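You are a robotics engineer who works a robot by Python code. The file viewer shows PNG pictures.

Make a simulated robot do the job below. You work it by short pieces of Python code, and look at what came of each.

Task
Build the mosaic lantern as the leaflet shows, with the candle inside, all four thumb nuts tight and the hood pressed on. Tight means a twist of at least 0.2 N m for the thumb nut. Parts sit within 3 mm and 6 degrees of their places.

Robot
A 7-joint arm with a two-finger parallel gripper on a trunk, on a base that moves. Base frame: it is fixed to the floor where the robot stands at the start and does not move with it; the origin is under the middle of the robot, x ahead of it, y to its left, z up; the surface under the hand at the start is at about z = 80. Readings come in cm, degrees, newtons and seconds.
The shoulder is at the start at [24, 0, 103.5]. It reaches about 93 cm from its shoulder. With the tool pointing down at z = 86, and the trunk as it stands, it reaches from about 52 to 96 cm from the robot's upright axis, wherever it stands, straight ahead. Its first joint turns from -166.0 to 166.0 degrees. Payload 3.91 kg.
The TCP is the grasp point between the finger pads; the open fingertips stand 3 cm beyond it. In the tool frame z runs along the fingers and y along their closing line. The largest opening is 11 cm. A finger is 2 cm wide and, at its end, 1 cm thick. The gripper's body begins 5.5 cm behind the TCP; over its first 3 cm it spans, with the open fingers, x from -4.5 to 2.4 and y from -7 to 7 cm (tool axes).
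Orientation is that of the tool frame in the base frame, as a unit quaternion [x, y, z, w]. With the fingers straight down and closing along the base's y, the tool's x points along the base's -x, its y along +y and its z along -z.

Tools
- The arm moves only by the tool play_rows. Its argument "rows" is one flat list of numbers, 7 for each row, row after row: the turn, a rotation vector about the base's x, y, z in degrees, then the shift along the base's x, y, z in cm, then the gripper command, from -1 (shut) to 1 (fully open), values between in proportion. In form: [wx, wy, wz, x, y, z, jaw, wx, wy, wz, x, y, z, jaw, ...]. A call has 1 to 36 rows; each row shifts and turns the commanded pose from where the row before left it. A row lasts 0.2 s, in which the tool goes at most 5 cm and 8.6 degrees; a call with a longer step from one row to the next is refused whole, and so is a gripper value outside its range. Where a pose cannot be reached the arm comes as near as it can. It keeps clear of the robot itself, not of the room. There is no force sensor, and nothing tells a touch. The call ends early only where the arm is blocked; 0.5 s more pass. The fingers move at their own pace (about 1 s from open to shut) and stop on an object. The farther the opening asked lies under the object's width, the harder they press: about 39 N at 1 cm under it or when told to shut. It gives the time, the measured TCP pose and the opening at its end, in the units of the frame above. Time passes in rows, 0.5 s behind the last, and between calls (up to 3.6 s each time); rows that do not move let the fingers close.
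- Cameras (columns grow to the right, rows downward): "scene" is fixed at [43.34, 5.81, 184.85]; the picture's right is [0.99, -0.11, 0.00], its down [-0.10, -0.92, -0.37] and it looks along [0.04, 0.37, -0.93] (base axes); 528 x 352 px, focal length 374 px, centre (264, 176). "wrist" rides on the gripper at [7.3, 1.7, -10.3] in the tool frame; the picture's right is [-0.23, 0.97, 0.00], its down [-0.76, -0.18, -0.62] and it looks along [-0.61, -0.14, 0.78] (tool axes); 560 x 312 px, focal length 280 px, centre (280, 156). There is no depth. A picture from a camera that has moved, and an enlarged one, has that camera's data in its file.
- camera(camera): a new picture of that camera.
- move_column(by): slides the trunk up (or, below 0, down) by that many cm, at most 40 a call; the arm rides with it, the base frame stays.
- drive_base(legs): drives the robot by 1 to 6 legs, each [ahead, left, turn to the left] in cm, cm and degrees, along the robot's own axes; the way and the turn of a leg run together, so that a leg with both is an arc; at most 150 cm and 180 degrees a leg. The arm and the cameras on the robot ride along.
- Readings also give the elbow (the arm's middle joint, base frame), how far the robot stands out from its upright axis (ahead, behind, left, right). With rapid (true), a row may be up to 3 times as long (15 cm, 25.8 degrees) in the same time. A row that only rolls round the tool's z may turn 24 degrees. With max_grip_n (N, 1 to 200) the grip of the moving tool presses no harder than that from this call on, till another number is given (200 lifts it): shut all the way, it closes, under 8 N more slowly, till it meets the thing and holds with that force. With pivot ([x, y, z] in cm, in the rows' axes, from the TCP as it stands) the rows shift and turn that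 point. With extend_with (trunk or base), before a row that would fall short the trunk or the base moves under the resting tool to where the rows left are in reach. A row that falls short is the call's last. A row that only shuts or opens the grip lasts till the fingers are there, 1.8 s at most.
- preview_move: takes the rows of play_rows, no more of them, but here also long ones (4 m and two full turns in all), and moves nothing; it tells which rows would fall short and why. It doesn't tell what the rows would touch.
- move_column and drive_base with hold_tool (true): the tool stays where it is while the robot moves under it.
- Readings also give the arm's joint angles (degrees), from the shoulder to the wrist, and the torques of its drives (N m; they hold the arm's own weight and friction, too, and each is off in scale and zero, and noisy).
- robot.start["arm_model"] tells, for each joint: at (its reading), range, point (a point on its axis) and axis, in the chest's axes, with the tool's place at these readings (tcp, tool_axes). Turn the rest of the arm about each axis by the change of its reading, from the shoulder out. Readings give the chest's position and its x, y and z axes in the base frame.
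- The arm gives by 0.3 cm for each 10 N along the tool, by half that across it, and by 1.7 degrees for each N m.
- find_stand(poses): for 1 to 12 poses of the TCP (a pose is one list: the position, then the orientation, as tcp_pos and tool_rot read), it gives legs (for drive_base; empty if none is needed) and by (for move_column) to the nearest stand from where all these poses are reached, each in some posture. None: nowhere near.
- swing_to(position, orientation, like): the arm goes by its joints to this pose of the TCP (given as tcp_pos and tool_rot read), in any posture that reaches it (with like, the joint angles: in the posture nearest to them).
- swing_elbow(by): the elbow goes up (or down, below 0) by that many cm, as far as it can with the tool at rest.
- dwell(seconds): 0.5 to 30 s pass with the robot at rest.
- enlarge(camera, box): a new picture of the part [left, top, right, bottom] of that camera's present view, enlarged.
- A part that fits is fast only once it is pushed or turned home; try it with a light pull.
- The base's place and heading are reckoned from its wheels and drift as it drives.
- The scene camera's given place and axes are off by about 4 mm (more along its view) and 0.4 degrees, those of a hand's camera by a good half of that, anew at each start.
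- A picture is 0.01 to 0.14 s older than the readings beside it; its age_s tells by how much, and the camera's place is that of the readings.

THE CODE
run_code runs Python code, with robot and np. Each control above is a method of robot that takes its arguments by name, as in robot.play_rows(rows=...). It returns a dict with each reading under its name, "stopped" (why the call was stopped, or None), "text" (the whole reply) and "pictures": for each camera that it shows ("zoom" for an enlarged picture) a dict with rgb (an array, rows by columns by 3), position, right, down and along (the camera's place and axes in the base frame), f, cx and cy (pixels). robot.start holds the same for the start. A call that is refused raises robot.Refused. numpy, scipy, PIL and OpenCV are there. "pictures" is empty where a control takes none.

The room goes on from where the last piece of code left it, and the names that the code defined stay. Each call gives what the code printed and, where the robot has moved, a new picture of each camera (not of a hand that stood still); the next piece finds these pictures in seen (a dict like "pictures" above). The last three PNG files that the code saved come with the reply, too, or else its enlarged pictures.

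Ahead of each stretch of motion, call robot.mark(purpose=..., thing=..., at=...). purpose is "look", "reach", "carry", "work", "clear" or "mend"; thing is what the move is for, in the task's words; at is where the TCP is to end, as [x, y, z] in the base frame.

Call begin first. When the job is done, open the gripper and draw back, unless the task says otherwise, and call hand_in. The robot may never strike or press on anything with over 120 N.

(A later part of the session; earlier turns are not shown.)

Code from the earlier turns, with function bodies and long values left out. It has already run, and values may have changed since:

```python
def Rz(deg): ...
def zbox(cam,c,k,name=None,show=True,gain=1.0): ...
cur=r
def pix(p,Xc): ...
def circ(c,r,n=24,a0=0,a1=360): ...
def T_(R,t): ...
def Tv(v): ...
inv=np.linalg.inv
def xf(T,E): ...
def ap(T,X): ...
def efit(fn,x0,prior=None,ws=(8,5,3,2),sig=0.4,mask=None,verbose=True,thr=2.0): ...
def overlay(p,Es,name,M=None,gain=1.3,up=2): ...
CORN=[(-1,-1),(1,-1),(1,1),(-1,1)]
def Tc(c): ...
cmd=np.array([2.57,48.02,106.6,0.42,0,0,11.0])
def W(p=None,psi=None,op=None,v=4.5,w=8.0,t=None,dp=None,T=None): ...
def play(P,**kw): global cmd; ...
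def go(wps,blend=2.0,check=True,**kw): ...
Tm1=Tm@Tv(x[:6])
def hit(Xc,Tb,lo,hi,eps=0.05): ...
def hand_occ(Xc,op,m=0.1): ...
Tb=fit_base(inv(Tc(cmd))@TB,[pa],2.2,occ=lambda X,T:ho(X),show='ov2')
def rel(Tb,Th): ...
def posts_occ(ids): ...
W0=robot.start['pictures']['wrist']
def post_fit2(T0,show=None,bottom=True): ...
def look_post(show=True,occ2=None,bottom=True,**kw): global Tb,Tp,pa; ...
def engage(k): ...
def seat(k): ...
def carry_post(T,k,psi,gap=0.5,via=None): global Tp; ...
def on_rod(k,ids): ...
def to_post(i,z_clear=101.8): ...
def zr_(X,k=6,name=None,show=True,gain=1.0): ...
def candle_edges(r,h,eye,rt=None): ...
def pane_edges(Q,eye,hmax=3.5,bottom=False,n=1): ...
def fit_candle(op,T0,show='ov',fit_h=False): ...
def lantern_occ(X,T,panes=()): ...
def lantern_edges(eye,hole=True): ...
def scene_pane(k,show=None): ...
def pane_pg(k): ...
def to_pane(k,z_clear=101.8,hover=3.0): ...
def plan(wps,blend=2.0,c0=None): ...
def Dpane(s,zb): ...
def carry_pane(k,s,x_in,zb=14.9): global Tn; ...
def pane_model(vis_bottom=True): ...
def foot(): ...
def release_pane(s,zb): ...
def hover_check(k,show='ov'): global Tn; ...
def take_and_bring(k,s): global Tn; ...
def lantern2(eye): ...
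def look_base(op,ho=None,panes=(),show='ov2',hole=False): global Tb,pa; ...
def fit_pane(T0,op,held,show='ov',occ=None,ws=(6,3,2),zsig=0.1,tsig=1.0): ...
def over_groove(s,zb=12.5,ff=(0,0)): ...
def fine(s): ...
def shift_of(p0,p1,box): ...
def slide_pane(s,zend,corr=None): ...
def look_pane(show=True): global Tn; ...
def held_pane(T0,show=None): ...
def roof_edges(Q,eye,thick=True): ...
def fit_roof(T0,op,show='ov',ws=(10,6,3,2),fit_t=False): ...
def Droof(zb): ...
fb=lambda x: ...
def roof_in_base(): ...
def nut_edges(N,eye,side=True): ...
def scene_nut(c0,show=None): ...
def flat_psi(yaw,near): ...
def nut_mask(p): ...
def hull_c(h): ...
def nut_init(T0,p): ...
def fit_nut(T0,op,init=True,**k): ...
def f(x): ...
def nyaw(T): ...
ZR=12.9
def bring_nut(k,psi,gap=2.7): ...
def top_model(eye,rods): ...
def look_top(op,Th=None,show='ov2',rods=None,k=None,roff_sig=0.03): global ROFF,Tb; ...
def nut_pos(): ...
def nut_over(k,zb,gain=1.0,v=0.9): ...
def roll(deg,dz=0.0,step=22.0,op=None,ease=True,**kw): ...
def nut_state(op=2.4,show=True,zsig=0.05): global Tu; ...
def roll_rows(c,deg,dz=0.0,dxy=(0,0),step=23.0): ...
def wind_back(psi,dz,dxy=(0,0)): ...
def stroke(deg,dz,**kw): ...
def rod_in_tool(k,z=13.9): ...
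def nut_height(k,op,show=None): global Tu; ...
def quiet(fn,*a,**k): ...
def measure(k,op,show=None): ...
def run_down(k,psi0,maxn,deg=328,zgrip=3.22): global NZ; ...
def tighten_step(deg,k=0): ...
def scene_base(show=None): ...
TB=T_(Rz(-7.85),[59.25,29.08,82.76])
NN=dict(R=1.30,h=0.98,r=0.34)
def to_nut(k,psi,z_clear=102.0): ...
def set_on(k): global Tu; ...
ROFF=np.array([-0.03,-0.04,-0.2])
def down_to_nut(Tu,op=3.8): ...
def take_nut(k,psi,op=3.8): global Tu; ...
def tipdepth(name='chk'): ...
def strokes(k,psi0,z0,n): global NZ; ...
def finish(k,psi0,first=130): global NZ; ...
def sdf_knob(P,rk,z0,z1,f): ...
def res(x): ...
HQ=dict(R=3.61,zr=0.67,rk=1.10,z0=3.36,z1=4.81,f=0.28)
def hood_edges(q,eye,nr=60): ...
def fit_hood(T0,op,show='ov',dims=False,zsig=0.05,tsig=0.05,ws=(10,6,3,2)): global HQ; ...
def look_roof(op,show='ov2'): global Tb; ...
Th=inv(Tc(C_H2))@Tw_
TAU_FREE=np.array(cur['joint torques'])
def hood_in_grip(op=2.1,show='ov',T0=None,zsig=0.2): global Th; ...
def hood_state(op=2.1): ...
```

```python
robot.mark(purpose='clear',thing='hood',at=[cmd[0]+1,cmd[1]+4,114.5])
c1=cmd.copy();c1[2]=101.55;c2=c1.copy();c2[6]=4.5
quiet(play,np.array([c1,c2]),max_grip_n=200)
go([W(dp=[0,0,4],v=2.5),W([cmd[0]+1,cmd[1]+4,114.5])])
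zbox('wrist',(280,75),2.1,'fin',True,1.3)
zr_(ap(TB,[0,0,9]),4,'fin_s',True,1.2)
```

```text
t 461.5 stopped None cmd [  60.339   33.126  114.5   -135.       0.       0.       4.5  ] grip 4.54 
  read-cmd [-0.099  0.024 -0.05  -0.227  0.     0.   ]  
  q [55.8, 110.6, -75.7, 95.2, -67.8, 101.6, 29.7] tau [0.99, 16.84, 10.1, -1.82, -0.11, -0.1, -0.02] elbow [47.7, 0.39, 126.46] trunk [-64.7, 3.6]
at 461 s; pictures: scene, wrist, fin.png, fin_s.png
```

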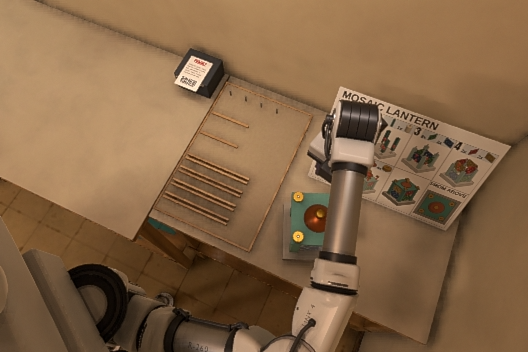

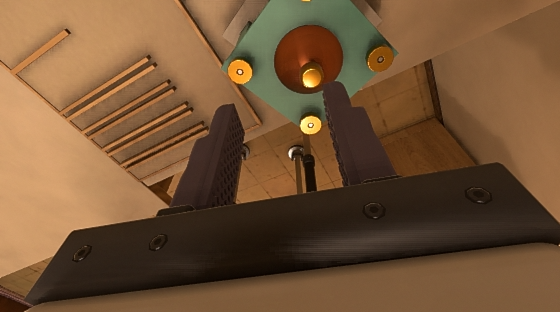

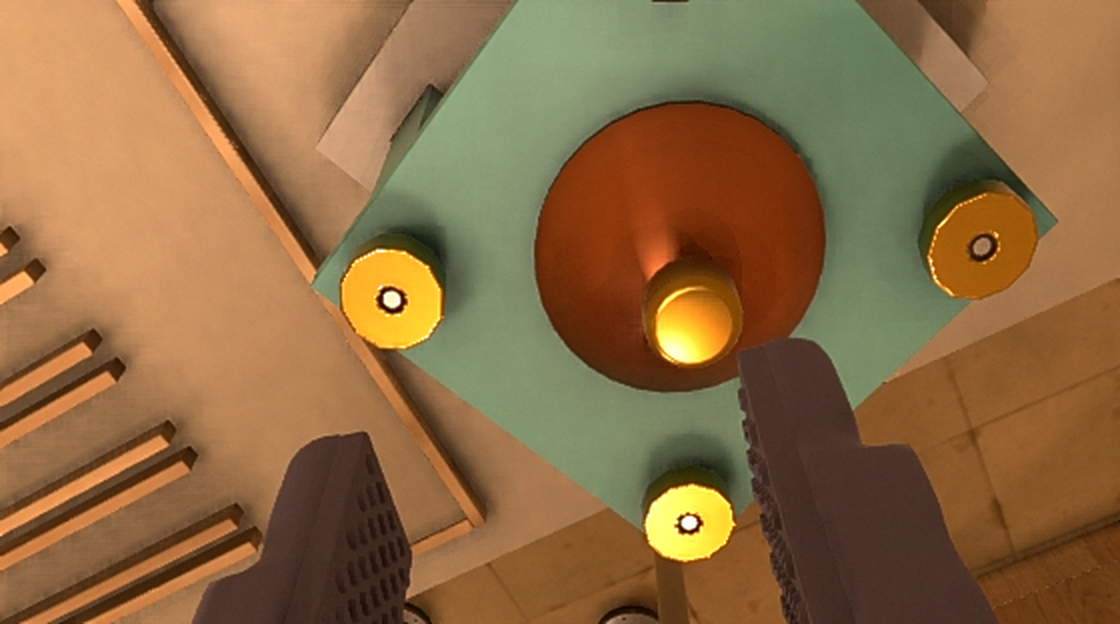

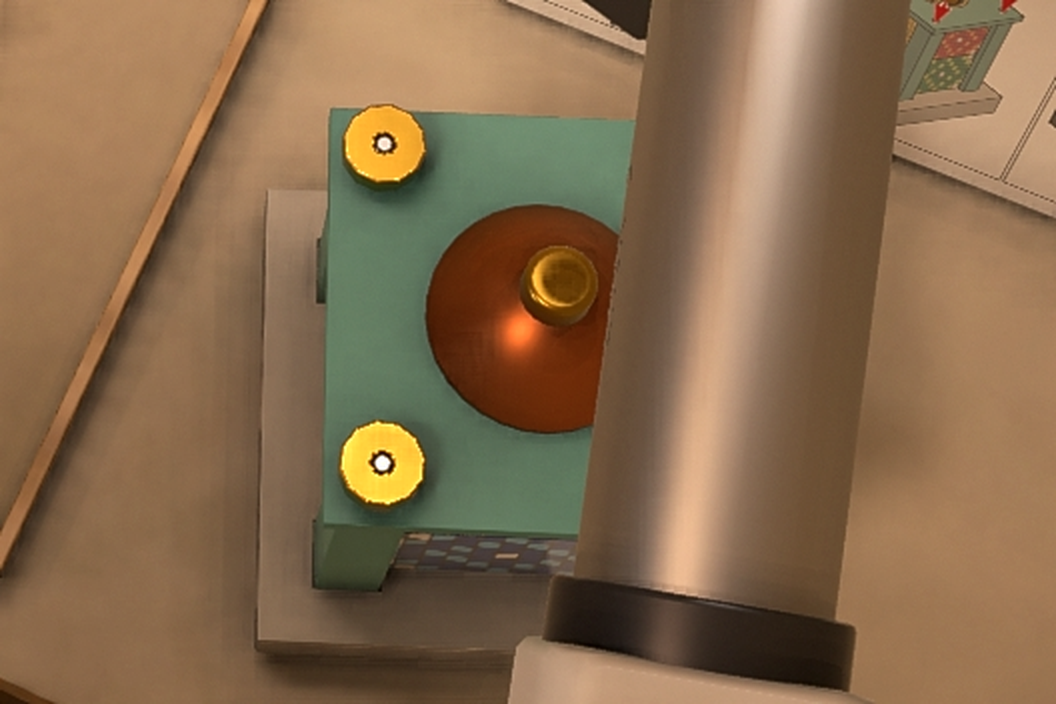

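```python
Th=inv(Tc(cmd))@TB@T_(np.eye(3),[ROFF[0],ROFF[1],ZR-0.49])
r=look_roof(4.5,'ov2')
Th=fit_hood(Tb@T_(np.eye(3),[ROFF[0],ROFF[1],ZR-0.49]),4.5,zsig=0.1,tsig=0.7,show=None)
print('hood',rel(Tb@Tv([0,0,ZR,0,0,0]),Th))
for k in (0,1,3):
    T1=Tb@T_(np.eye(3),[CORN[k][0]*5,CORN[k][1]*5,13.29]);pp=zbox('wrist',pix(W0,ap(inv(Tm1)@T1,[0,0,0.5])),6);res_=[]
    for yw in (0,10,20):
        T2=T1@T_(Rz(yw),[0,0,0]);Em=nut_edges(NN,(inv(T2)@Tm1)[:3,3],True)[:-14];TT=lambda x:T2@Tv([0,0,x[0],0,0,x[1]])
        f=lambda x:[(pp,xf(inv(Tm1)@TT(x),Em))]
        x,sd,M=efit(f,np.zeros(2),prior=lambda x:np.array([x[0]/0.3]),ws=(8,5,3,2),thr=1.0,verbose=False)
        m,n,ok=M[0];res_.append((np.mean(np.minimum(np.abs(((pix(pp,f(x)[0][1][:,0])-m)*n).sum(1))[ok],1.5)),13.29+x[0]))
    print('nut',k,min(res_))
print(scene_base.__doc__)
```

```text
n [61] med|r| [0.16]
x [-0.073  0.014  0.047  0.019  0.044  0.205] sd [0.006 0.005 0.015] 
hood over the hole [-0.103 -0.04  -0.6   -0.139 -0.036]
n [86] med|r| [0.21]
hood origin in tool [-3.625  2.146 19.279] knob [-3.527  2.136 15.18 ] tilt [ 1.363 -0.148] x [ 0.015  0.052 -0.06  -1.138  0.569]
hood [-0.055 -0.069 -0.549 -0.006  0.569  1.138]
nut 0 (np.float64(0.5361278370092565), np.float64(13.251155369263458))
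nut 1 (np.float64(0.4113715531347349), np.float64(13.367266201104046))
nut 3 (np.float64(0.5831184852585529), np.float64(13.26537129008298))
None
at 461 s; pictures: ov2.png
```

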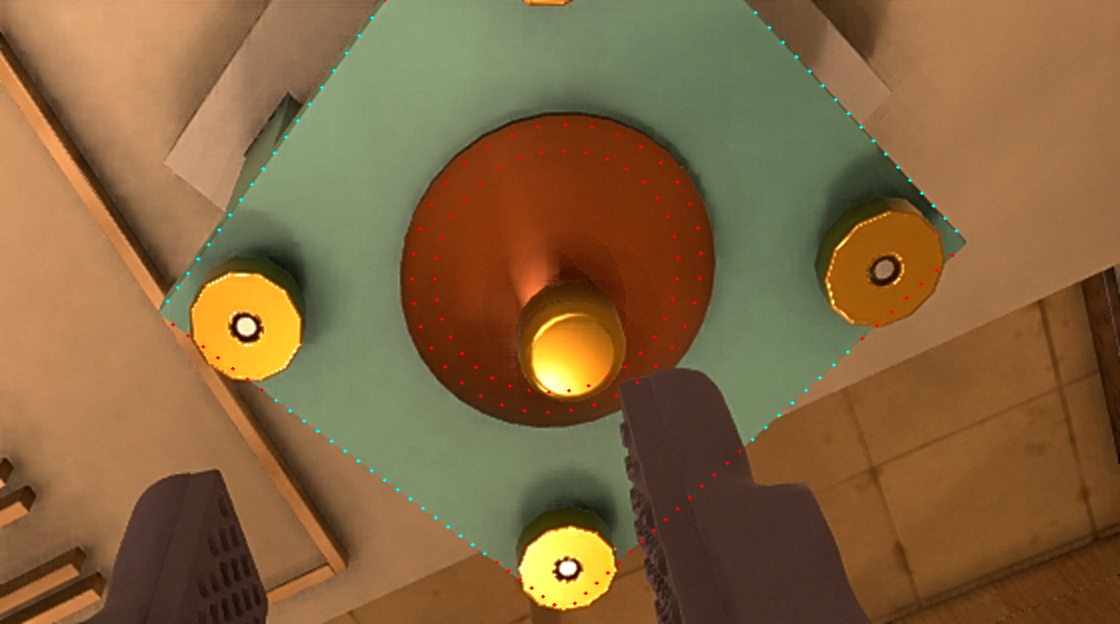

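Request:
hand_in()

```text
Handed in.
```

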